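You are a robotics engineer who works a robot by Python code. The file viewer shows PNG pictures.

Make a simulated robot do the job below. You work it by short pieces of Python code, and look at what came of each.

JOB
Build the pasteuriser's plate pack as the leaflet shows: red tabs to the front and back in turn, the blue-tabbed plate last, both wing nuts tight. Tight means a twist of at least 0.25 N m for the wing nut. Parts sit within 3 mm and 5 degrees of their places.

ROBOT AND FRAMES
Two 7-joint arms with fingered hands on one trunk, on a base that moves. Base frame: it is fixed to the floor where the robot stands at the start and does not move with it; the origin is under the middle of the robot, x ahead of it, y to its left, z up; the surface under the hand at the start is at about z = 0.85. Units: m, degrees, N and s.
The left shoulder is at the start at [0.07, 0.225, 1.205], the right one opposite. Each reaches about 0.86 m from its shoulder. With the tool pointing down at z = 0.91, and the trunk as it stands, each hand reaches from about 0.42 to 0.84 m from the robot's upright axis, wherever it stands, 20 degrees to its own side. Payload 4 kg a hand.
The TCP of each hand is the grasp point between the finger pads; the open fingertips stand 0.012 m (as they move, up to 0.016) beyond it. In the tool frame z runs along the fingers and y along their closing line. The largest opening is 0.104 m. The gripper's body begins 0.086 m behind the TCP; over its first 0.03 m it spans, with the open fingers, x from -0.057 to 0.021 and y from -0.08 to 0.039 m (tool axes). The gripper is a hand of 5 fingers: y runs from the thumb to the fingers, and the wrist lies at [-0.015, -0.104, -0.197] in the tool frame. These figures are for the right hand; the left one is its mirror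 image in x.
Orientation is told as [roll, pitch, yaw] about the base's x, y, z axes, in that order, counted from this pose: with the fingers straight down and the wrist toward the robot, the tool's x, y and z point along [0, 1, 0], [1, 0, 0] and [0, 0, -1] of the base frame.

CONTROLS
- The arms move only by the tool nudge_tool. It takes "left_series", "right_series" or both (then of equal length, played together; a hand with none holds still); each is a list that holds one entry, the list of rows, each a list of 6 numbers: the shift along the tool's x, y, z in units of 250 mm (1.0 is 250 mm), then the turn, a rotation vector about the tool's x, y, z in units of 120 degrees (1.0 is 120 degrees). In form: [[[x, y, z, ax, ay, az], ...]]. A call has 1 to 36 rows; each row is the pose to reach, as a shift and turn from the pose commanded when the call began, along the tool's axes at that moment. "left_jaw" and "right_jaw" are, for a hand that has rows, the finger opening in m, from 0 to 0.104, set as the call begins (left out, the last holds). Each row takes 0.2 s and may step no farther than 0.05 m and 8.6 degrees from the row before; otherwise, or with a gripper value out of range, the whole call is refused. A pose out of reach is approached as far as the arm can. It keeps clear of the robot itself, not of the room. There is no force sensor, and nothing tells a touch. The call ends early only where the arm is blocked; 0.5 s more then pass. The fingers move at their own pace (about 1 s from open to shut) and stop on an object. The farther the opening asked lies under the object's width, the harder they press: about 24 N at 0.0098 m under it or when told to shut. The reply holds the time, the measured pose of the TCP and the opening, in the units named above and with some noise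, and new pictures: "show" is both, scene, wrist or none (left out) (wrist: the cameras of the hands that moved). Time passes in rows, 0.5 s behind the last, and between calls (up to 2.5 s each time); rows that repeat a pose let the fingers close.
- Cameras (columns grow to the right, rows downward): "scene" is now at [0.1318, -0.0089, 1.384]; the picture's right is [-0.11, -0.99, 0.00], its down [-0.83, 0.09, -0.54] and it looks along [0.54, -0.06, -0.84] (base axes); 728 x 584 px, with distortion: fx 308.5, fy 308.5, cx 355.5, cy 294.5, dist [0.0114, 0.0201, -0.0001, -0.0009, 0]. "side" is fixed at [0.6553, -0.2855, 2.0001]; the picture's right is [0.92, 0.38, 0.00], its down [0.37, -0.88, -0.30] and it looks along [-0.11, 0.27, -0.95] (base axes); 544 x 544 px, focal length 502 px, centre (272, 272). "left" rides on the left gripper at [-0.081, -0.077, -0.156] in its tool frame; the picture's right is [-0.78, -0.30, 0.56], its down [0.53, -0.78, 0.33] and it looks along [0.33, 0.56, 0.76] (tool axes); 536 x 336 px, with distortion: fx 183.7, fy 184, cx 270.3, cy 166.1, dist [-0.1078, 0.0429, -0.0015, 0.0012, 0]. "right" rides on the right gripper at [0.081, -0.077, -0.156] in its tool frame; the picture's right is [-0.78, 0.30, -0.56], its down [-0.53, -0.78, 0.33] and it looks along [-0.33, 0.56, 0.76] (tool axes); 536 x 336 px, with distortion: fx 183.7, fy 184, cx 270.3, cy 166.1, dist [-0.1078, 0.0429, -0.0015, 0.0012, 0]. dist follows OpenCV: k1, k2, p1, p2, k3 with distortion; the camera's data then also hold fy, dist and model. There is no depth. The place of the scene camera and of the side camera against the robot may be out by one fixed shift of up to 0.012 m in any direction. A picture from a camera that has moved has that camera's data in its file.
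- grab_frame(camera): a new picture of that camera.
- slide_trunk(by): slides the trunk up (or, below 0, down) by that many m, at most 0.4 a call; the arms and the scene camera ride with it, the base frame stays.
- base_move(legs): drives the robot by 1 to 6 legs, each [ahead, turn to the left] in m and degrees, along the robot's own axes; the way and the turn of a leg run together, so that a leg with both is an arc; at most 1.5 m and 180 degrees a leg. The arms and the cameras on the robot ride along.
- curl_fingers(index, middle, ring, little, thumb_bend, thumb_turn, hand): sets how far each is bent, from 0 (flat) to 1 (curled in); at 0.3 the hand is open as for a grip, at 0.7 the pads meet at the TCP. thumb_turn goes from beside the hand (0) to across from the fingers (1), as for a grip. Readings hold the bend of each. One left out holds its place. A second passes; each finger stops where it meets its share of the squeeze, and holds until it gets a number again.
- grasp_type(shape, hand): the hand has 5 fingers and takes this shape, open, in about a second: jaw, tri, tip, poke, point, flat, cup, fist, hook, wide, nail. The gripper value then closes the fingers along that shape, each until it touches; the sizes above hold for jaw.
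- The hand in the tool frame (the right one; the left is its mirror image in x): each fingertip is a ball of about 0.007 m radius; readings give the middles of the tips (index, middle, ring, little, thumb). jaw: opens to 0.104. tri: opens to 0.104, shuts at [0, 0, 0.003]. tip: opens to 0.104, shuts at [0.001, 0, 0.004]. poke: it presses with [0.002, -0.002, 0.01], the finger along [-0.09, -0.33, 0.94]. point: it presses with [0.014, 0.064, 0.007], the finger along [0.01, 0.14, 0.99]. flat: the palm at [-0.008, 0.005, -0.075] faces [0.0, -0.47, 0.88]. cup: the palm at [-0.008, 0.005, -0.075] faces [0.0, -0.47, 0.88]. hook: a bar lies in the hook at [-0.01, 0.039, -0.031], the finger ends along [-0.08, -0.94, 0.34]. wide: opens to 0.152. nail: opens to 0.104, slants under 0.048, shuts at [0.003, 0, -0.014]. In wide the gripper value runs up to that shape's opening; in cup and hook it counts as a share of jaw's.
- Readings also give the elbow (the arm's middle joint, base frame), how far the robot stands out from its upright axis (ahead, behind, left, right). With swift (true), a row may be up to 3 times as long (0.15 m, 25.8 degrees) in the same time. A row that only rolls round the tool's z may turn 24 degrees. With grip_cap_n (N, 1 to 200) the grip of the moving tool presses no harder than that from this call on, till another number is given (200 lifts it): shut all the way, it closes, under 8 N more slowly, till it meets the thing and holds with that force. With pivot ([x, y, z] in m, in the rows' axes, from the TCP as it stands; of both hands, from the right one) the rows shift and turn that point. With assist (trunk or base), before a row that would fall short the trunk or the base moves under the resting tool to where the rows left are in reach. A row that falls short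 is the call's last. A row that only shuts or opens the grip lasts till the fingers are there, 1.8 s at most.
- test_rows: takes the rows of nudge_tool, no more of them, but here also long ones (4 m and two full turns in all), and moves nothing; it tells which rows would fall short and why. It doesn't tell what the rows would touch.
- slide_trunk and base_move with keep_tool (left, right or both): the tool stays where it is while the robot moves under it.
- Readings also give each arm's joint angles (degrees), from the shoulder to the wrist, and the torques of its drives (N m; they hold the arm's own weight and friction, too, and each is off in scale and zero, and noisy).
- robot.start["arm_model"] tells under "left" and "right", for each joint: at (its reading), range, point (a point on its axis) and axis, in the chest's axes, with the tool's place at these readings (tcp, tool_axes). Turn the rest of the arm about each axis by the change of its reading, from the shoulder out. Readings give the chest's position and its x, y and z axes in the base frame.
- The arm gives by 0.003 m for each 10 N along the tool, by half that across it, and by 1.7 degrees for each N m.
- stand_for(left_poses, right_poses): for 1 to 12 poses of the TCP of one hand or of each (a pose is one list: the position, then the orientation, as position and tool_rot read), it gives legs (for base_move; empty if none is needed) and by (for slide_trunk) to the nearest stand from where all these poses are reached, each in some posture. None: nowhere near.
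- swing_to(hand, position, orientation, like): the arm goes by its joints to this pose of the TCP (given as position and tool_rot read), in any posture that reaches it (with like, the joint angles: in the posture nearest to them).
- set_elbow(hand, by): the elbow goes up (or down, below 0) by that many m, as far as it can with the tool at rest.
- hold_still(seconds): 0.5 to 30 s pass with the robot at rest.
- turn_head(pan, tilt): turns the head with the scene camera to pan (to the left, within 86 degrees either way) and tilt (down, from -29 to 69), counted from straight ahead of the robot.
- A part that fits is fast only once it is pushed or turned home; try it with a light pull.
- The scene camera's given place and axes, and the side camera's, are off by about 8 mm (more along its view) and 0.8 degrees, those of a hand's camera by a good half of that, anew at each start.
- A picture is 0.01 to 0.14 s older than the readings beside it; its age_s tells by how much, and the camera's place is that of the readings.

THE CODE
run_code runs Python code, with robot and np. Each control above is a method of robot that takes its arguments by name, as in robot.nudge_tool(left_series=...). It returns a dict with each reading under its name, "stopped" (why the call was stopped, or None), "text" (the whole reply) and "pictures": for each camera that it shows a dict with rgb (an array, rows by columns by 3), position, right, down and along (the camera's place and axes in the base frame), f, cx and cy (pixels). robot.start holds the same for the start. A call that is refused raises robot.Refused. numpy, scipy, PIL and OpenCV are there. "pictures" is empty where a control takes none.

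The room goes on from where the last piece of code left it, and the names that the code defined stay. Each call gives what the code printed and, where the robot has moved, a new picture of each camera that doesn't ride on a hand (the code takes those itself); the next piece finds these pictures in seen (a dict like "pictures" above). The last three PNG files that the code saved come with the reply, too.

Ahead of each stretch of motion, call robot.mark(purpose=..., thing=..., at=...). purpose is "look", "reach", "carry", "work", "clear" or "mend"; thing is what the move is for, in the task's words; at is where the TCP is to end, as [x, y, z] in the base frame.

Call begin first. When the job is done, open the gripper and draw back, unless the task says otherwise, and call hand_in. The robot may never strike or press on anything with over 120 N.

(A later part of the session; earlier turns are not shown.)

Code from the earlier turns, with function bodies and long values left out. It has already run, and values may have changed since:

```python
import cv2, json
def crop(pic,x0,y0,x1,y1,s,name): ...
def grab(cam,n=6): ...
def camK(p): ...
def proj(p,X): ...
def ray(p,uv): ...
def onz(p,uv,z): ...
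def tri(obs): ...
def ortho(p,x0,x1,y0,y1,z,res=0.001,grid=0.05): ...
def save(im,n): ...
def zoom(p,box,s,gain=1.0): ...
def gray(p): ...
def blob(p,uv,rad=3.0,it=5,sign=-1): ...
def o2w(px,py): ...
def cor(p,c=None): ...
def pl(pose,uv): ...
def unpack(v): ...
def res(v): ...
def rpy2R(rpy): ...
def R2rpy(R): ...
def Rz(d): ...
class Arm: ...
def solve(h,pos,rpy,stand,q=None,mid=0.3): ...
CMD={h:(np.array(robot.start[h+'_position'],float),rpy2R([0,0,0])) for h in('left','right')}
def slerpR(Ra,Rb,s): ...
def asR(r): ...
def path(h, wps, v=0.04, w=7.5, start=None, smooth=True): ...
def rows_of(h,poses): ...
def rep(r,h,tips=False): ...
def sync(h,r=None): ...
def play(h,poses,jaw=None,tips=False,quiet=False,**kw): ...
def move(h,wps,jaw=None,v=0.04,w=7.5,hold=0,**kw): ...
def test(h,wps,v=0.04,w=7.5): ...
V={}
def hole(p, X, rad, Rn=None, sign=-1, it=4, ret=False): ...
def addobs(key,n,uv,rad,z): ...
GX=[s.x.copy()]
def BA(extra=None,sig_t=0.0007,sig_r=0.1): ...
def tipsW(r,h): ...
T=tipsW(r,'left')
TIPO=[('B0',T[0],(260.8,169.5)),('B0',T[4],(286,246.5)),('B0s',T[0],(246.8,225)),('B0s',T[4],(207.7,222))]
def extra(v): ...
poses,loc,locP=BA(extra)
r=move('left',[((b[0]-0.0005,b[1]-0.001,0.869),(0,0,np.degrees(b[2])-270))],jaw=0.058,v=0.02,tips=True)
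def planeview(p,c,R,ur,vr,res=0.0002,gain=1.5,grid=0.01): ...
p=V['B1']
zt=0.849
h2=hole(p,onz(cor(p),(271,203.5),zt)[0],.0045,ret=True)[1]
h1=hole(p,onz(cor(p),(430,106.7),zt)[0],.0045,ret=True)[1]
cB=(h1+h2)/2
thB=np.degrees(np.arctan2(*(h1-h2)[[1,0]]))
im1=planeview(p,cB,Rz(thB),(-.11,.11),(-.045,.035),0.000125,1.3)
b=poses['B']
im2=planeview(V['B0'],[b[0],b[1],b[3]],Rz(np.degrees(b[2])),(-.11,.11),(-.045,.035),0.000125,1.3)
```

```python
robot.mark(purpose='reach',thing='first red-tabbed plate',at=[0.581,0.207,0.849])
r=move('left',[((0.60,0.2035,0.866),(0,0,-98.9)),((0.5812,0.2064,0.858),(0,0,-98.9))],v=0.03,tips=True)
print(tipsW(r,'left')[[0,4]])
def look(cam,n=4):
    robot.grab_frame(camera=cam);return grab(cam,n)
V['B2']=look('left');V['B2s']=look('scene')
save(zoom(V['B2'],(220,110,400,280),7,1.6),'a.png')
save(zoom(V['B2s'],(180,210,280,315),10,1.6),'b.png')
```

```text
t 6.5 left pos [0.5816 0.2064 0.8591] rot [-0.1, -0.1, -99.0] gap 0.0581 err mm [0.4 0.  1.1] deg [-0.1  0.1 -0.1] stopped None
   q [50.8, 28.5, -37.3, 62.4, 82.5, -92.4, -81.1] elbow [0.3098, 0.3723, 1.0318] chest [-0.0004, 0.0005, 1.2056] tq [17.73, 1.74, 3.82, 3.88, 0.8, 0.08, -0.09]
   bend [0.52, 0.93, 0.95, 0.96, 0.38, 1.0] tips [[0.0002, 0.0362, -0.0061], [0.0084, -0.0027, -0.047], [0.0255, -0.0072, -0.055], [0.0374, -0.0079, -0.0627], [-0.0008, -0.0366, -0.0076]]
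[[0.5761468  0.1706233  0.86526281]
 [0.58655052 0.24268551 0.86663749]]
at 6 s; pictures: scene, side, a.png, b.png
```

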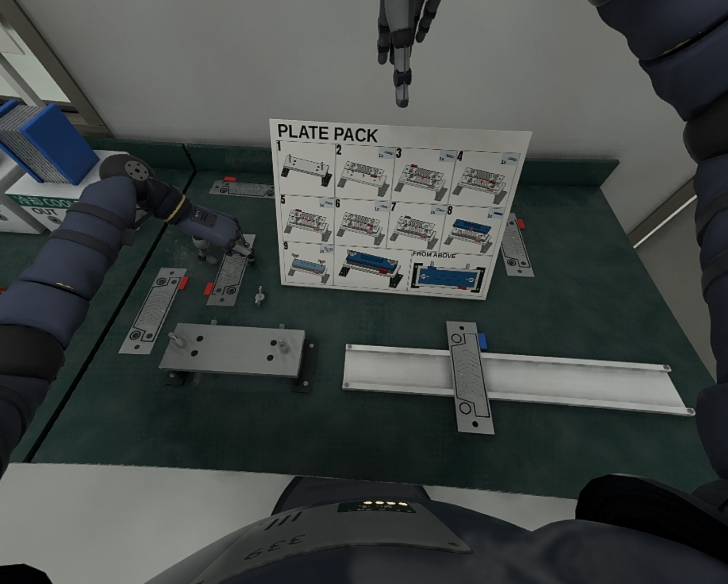

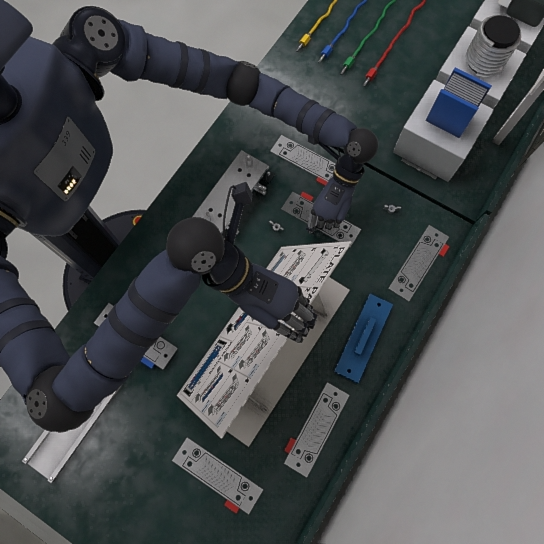

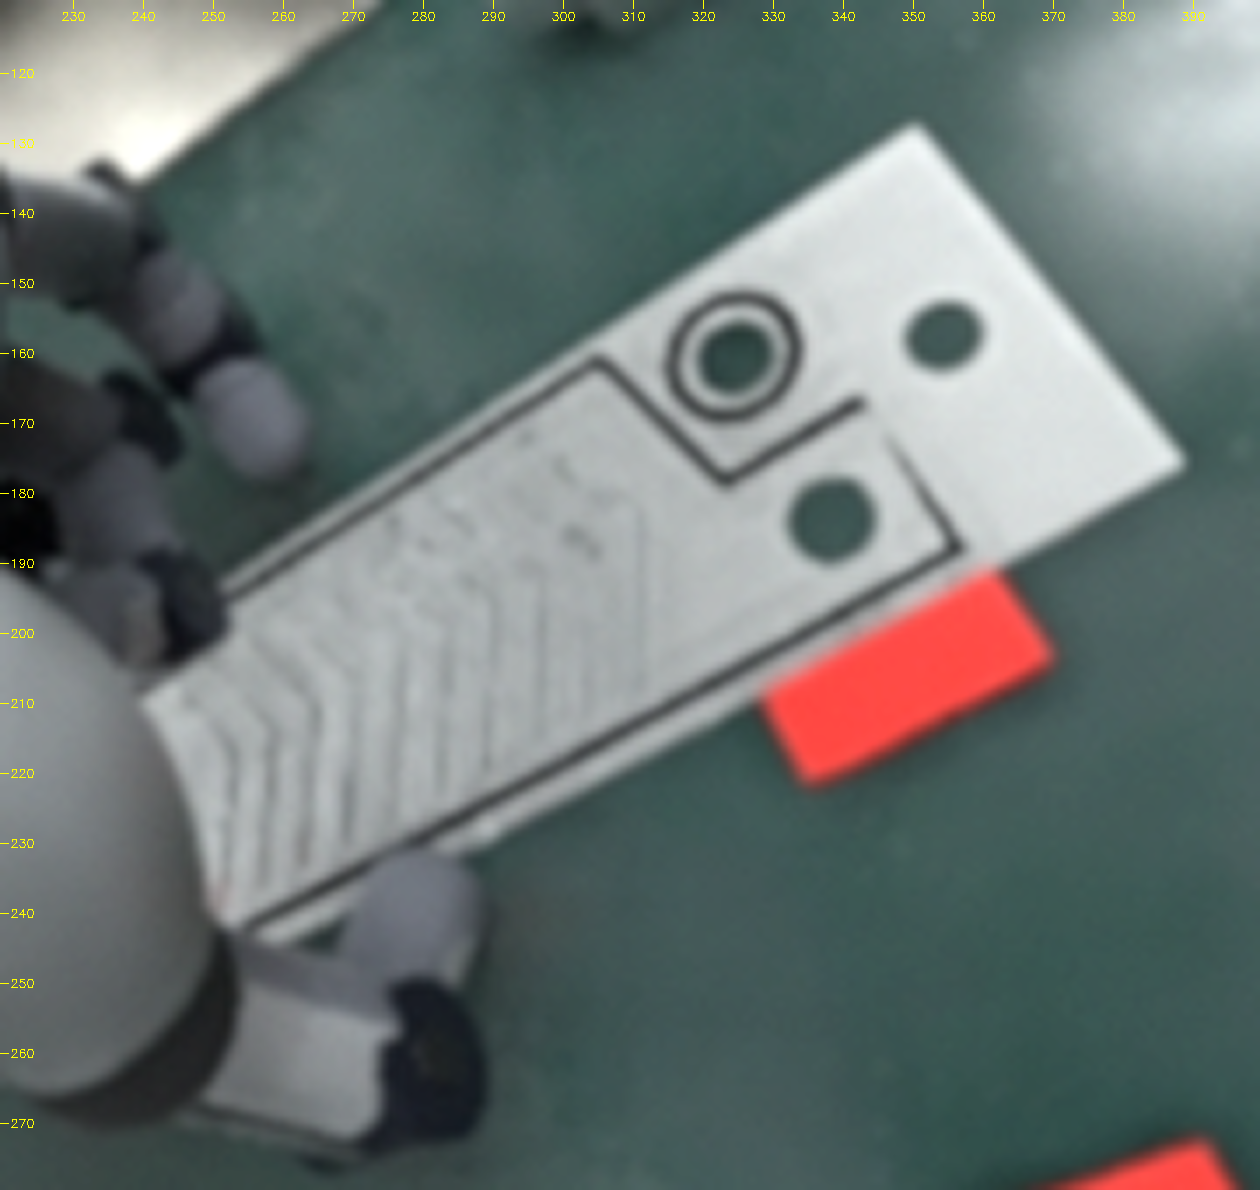

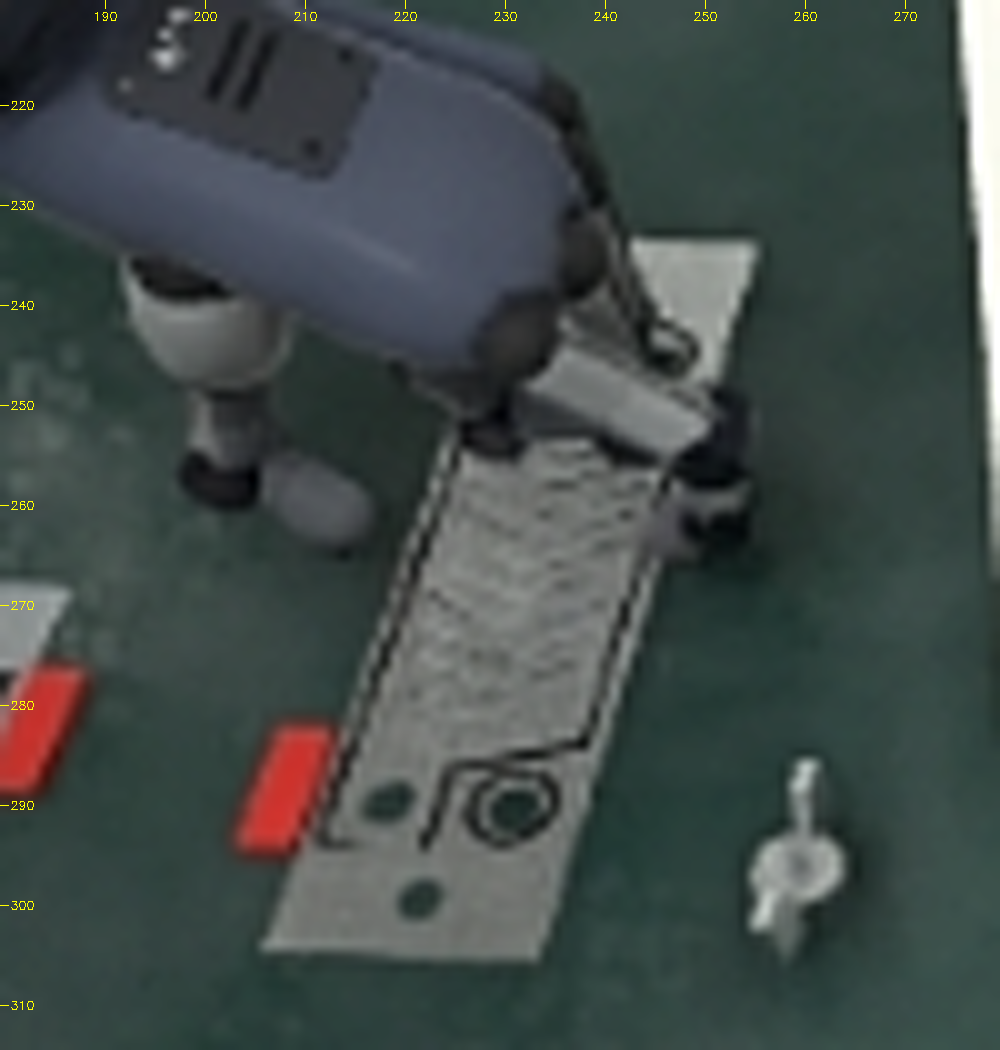

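```python
r=move('left',[((0.5812,0.2066,0.846),(0,0,-98.9))],v=0.005,tips=True)
print(tipsW(r,'left')[[0,4]])
V['B3']=look('left');V['B3s']=look('scene')
save(zoom(V['B3'],(220,110,400,280),7,1.6),'a.png')
save(zoom(V['B3s'],(180,210,280,315),10,1.6),'b.png')
```

```text
t 7.4 left pos [0.5806 0.2064 0.8509] rot [0.0, -0.2, -99.0] gap 0.0576 err mm [-0.6 -0.2  4.9] deg [-0.2  0.  -0.1] stopped None
   q [50.4, 28.2, -37.4, 61.5, 82.3, -91.8, -82.1] elbow [0.3089, 0.3706, 1.028] chest [-0.0006, 0.0009, 1.2054] tq [13.7, 2.12, 2.18, 2.44, 0.09, 0.39, -0.13]
   bend [0.52, 0.93, 0.95, 0.96, 0.38, 1.0] tips [[0.0, 0.036, -0.0061], [0.0084, -0.0027, -0.047], [0.0255, -0.0072, -0.055], [0.0374, -0.0079, -0.0627], [-0.0005, -0.0377, -0.0083]]
[[0.57497172 0.17086447 0.85712563]
 [0.58600823 0.24374246 0.85906835]]
at 7 s; pictures: scene, side, a.png, b.png
```

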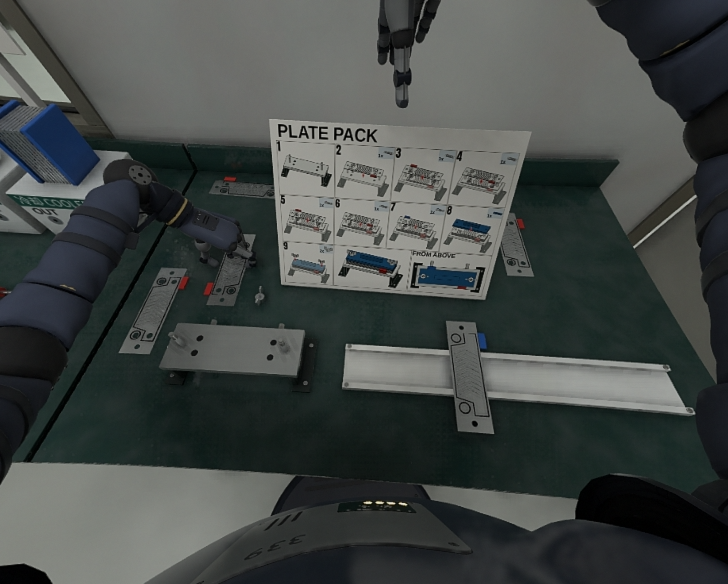

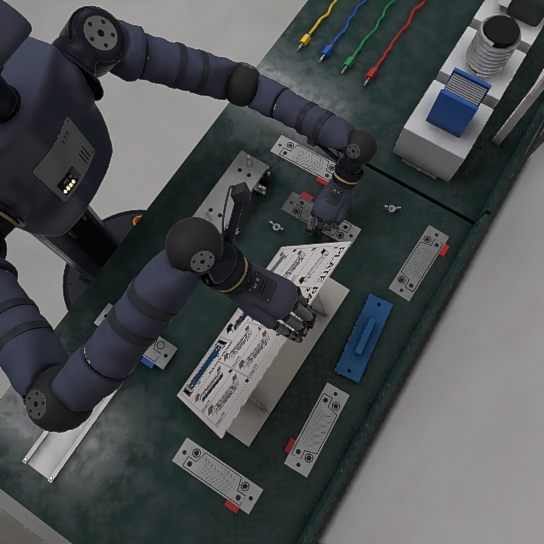

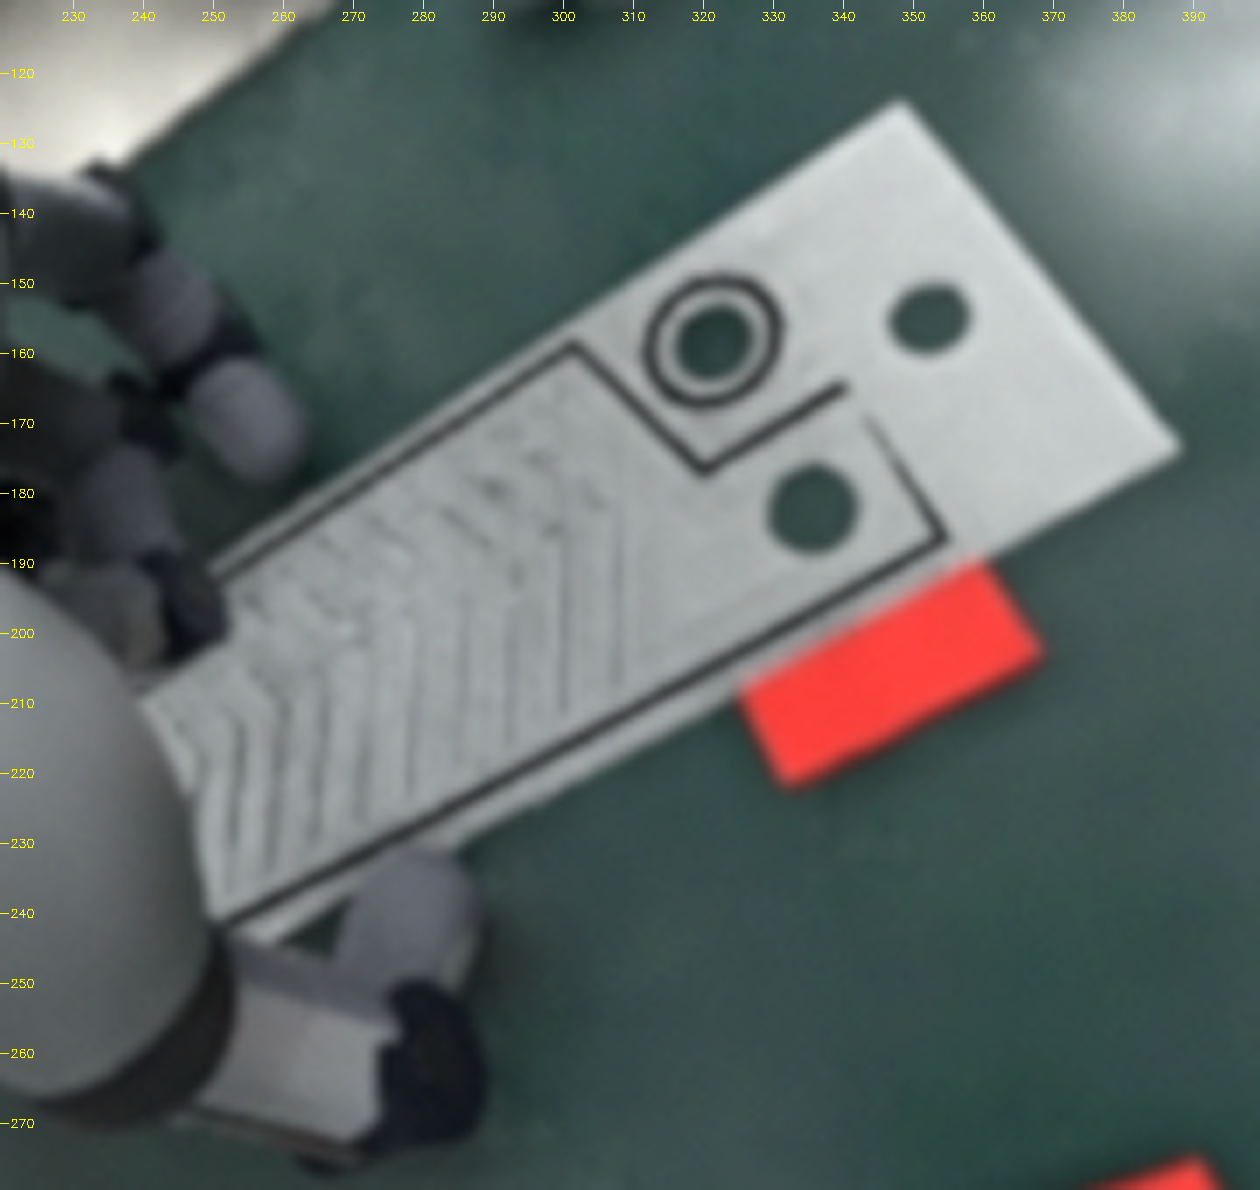

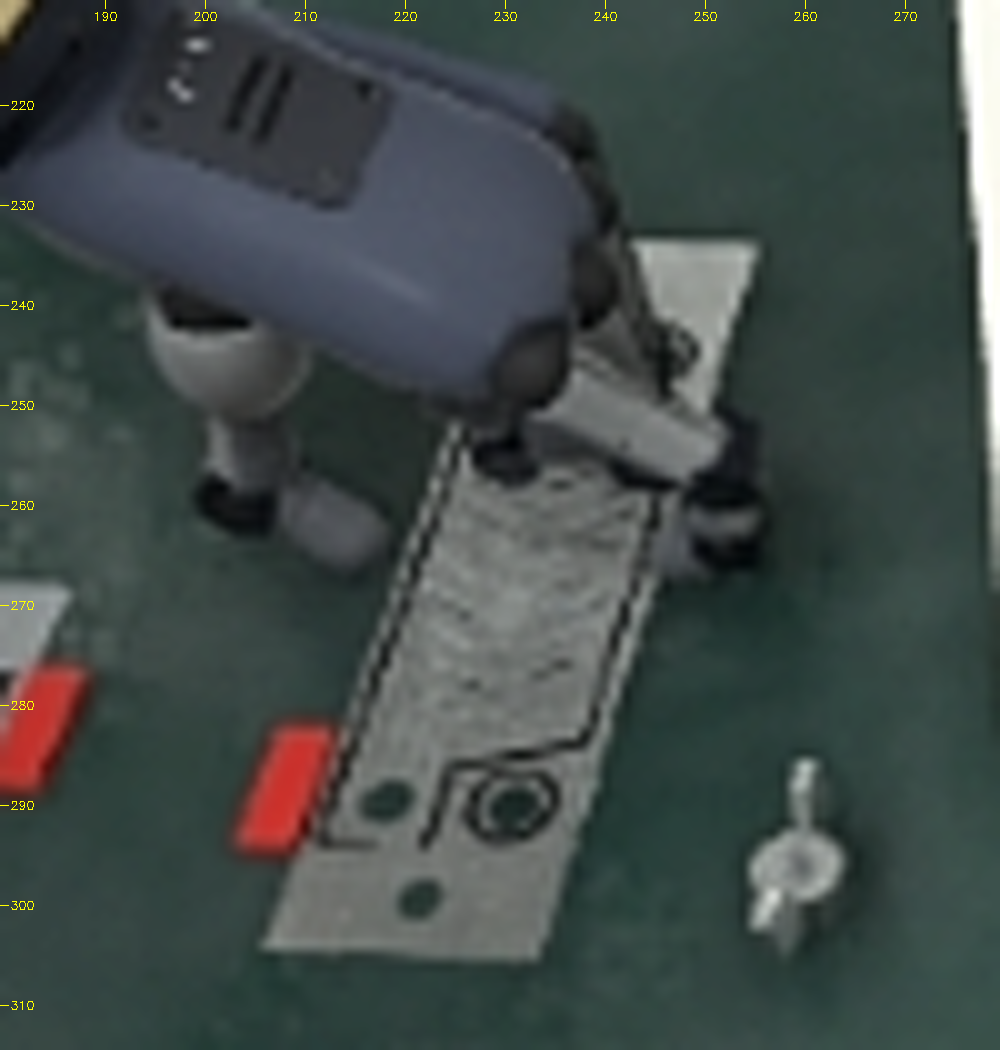

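```python
r=move('left',[((0.5812,0.2066,0.8415),(0,0,-98.9))],v=0.003,jaw=0.048,hold=1,tips=True)
print(tipsW(r,'left')[[0,4]])
V['B4']=look('left');V['B4s']=look('scene')
save(zoom(V['B4'],(220,110,400,280),7,1.6),'a.png')
save(zoom(V['B4s'],(180,210,280,315),10,1.6),'b.png')
```

```text
t 8.5 left pos [0.5811 0.2058 0.8494] rot [0.1, -0.2, -99.0] gap 0.0538 err mm [-0.1 -0.8  7.9] deg [-0.2 -0.1 -0.1] stopped None
   q [50.2, 28.0, -37.4, 61.0, 82.2, -91.5, -82.5] elbow [0.3088, 0.3666, 1.0274] chest [-0.0009, 0.0009, 1.2053] tq [12.34, 0.86, 0.63, 1.22, 0.0, 0.32, -0.18]
   bend [0.59, 0.98, 0.99, 1.0, 0.38, 1.0] tips [[-0.0002, 0.0292, -0.009], [0.0085, -0.0024, -0.0539], [0.0249, -0.0076, -0.062], [0.0357, -0.0075, -0.068], [0.0002, -0.0331, -0.0104]]
[[0.576324   0.17702445 0.85850151]
 [0.58646324 0.23849969 0.85968473]]
at 8 s; pictures: scene, side, a.png, b.png
```

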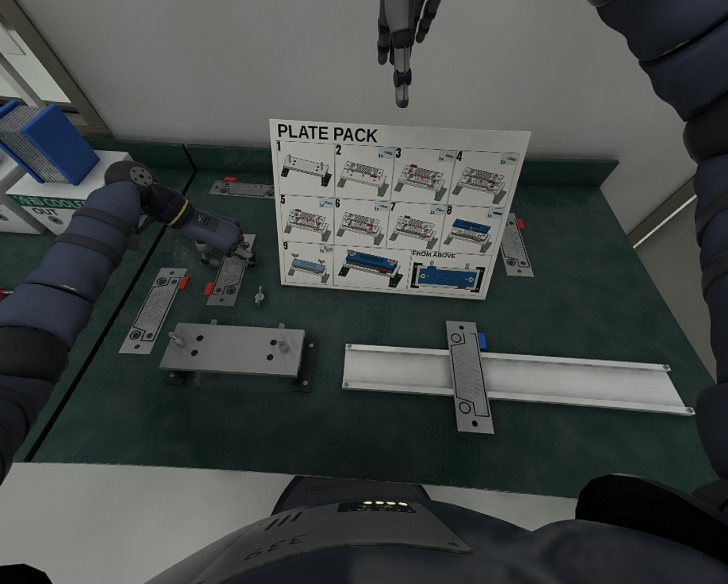

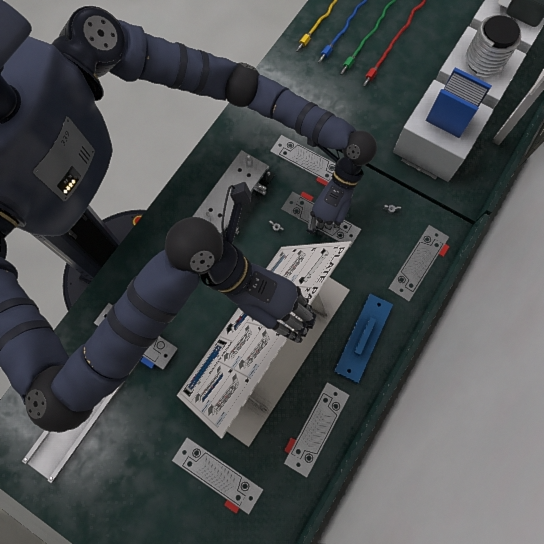

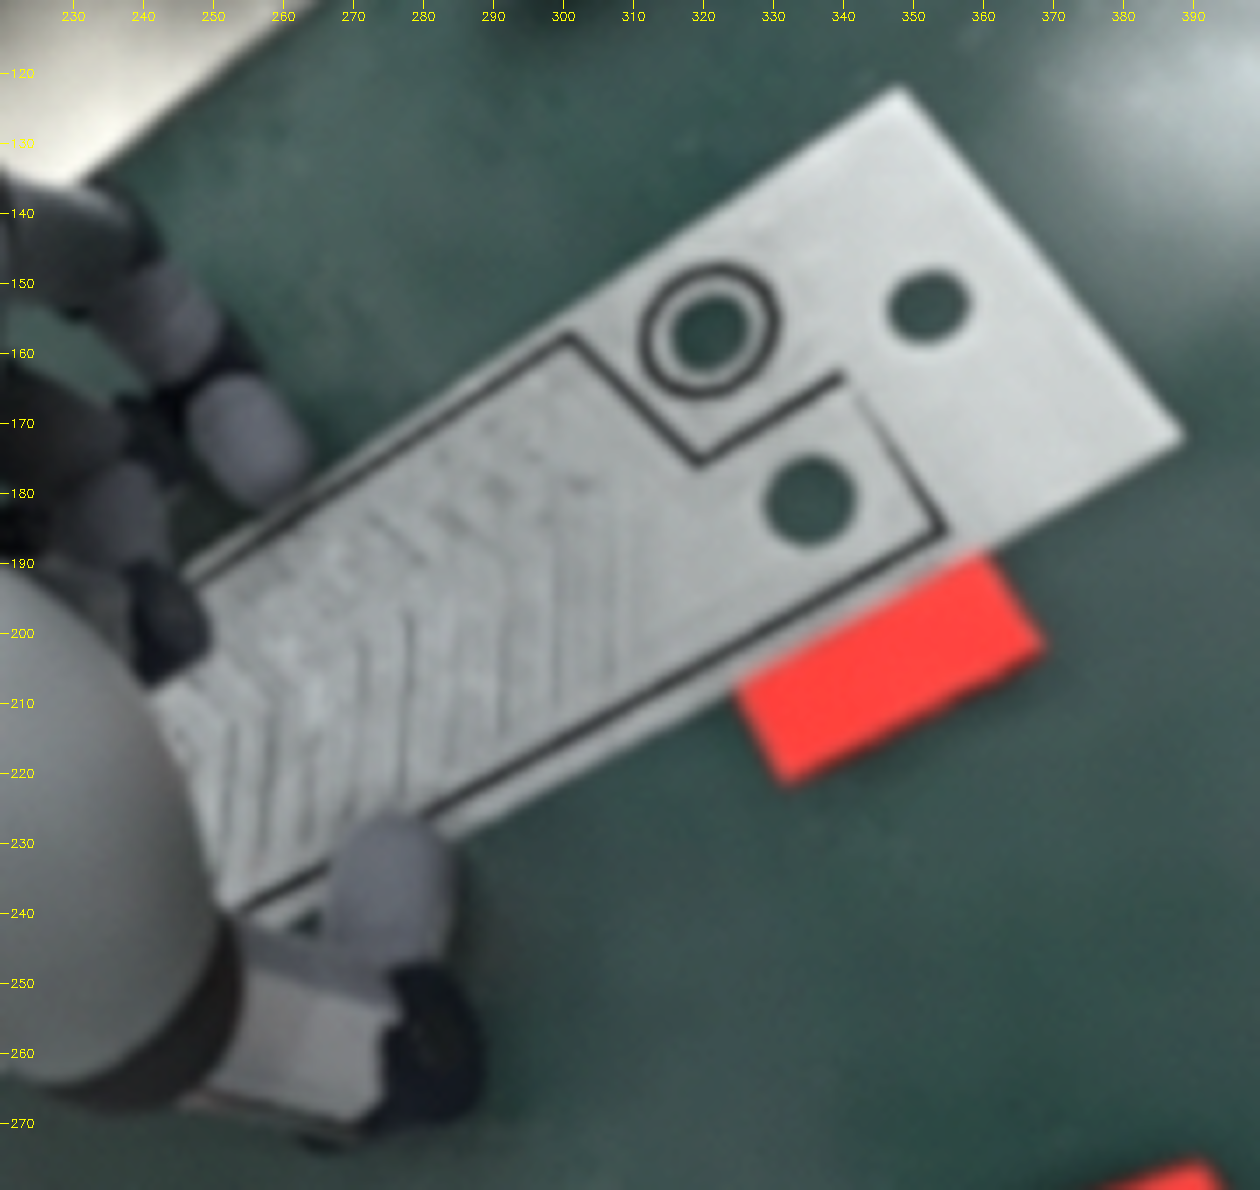

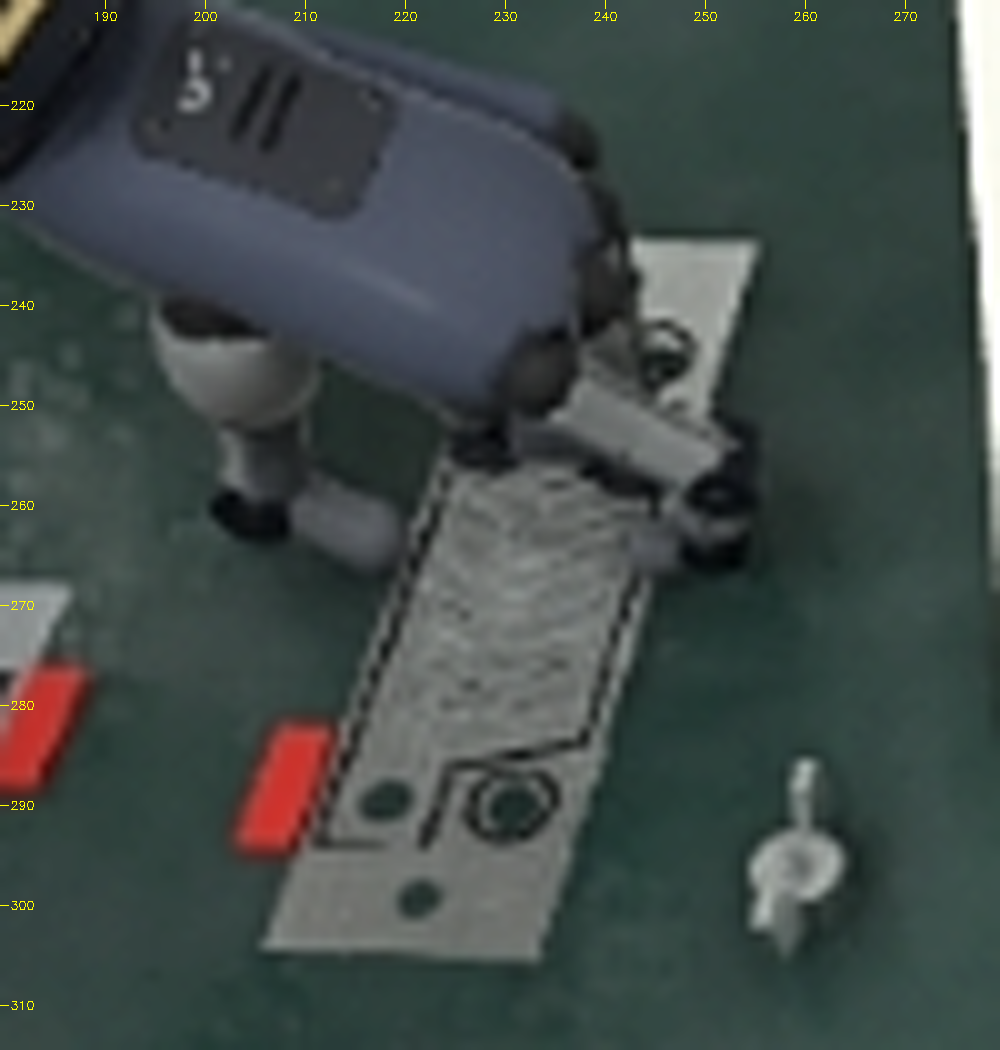

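```python
r=play('left',[CMD['left']]*3,jaw=0.0,grip_cap_n=7,tips=True)
print(tipsW(r,'left')[[0,4]])
V['B5']=look('left');V['B5s']=look('scene')
save(zoom(V['B5'],(220,110,400,280),7,1.6),'a.png')
save(zoom(V['B5s'],(180,210,280,315),10,1.6),'b.png')
```

```text
t 9.3 left pos [0.5811 0.2061 0.8482] rot [0.0, -0.1, -99.0] gap 0.0532 err mm [-0.1 -0.5  6.7] deg [-0.1  0.  -0.1] stopped None
   q [50.2, 28.0, -37.4, 61.0, 82.2, -91.4, -82.5] elbow [0.3092, 0.3711, 1.0323] chest [-0.0006, 0.0009, 1.2053] tq [12.75, 0.71, 1.44, 2.06, 0.21, 0.3, -0.12]
   bend [0.59, 0.99, 1.0, 1.0, 0.38, 1.0] tips [[-0.0011, 0.03, -0.0093], [0.0084, -0.0031, -0.0561], [0.025, -0.0066, -0.0631], [0.0374, -0.0056, -0.0687], [-0.0019, -0.0326, -0.0113]]
[[0.57532306 0.1766575  0.85755235]
 [0.58432623 0.2386153  0.85944309]]
at 9 s; pictures: scene, side, a.png, b.png
```

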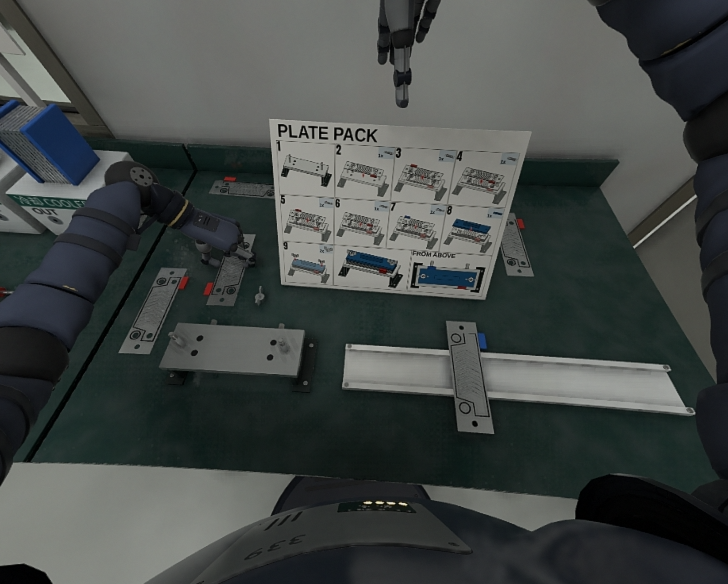

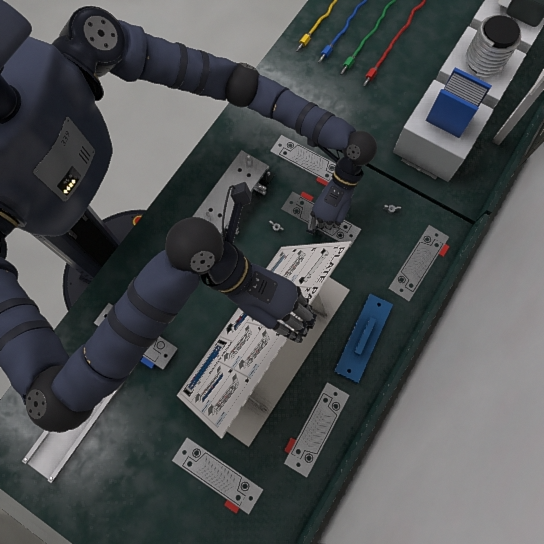

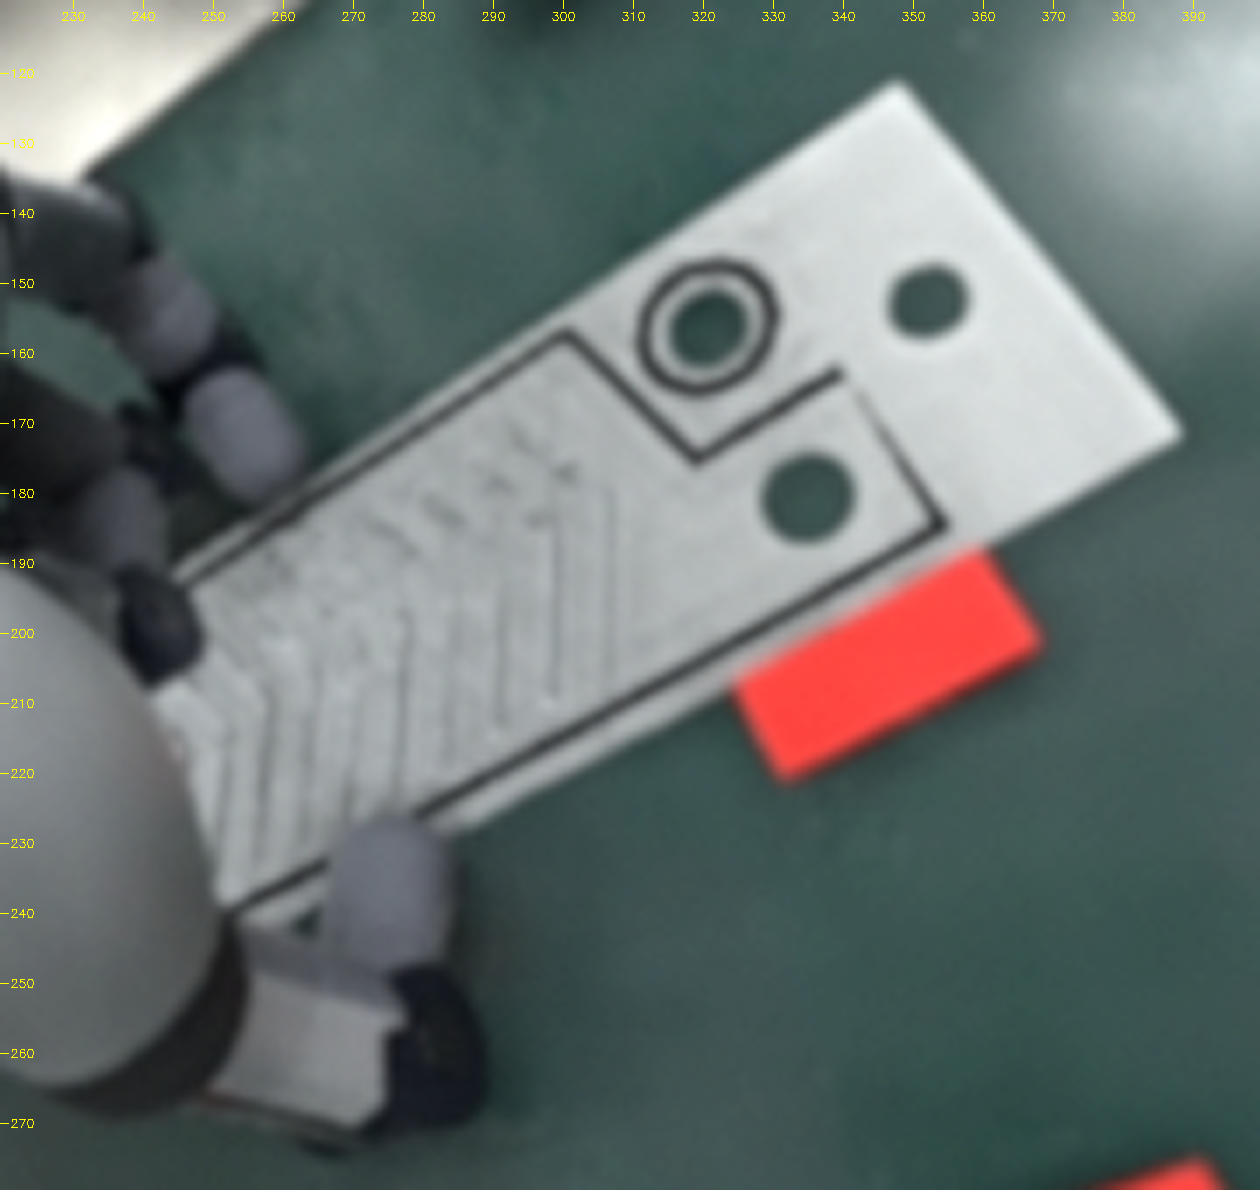

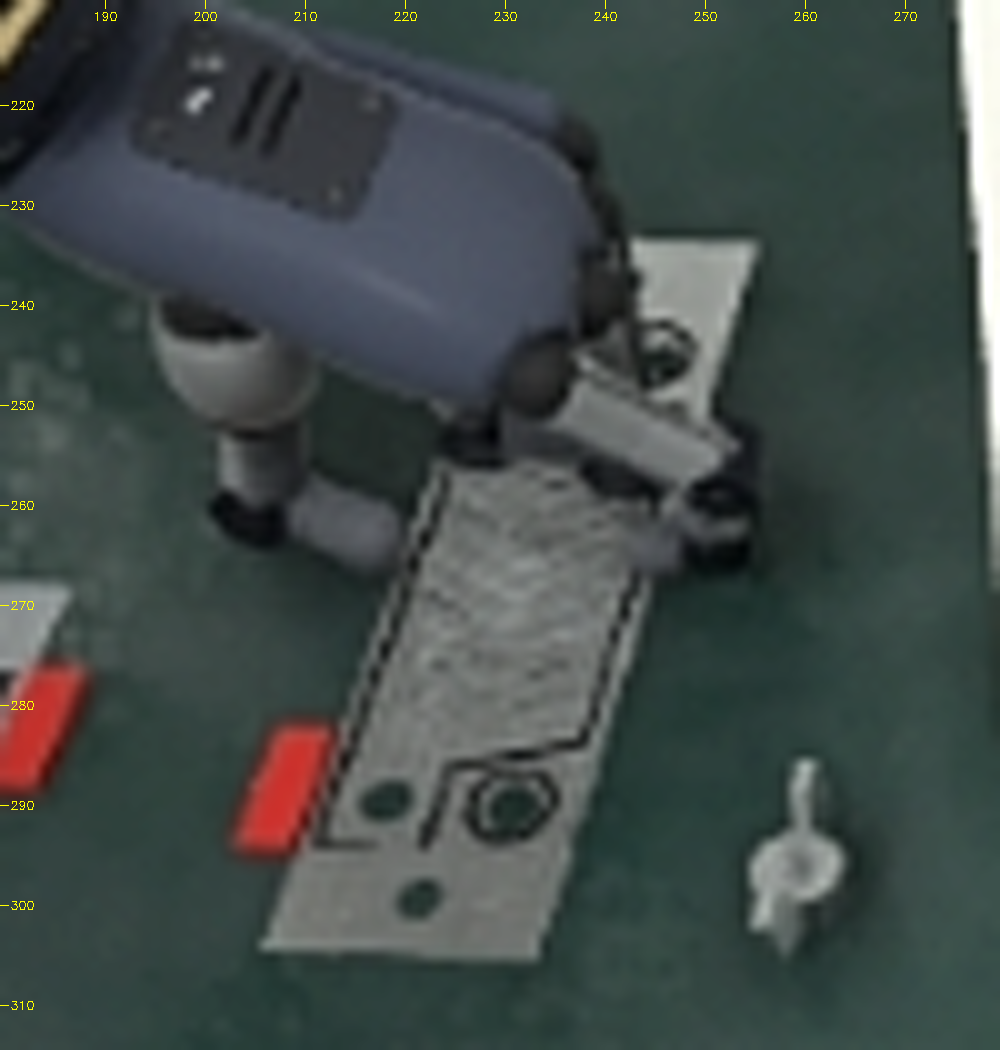

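```python
robot.mark(purpose='carry',thing='first red-tabbed plate',at=[0.36,0.163,0.92])
r=move('left',[((0.5812,0.2066,0.853),None,0.004),((0.5812,0.2066,0.875),None,0.008)],tips=True)
print(tipsW(r,'left')[[0,4]])
V['B6']=look('left');V['B6s']=look('scene')
save(zoom(V['B6'],(220,110,400,280),7,1.6),'a.png')
save(zoom(V['B6s'],(180,210,280,315),10,1.6),'b.png')
```

```text
t 10.9 left pos [0.5812 0.2085 0.8777] rot [-0.1, -0.1, -99.0] gap 0.0532 err mm [0.  1.9 2.7] deg [-0.1  0.1 -0.1] stopped None
   q [51.7, 29.0, -36.6, 64.1, 83.0, -94.1, -79.3] elbow [0.3114, 0.3767, 1.0349] chest [0.0006, 0.0001, 1.2045] tq [17.95, 2.16, 3.84, 3.36, 0.79, 0.18, -0.02]
   bend [0.58, 1.0, 1.0, 1.0, 0.38, 1.0] tips [[-0.001, 0.031, -0.0104], [0.0088, -0.0022, -0.0579], [0.0246, -0.0036, -0.0656], [0.0372, -0.0048, -0.0704], [-0.0005, -0.0318, -0.0104]]
[[0.57538362 0.17805323 0.88815582]
 [0.58570153 0.24000175 0.88804534]]
at 11 s; pictures: scene, side, a.png, b.png
```

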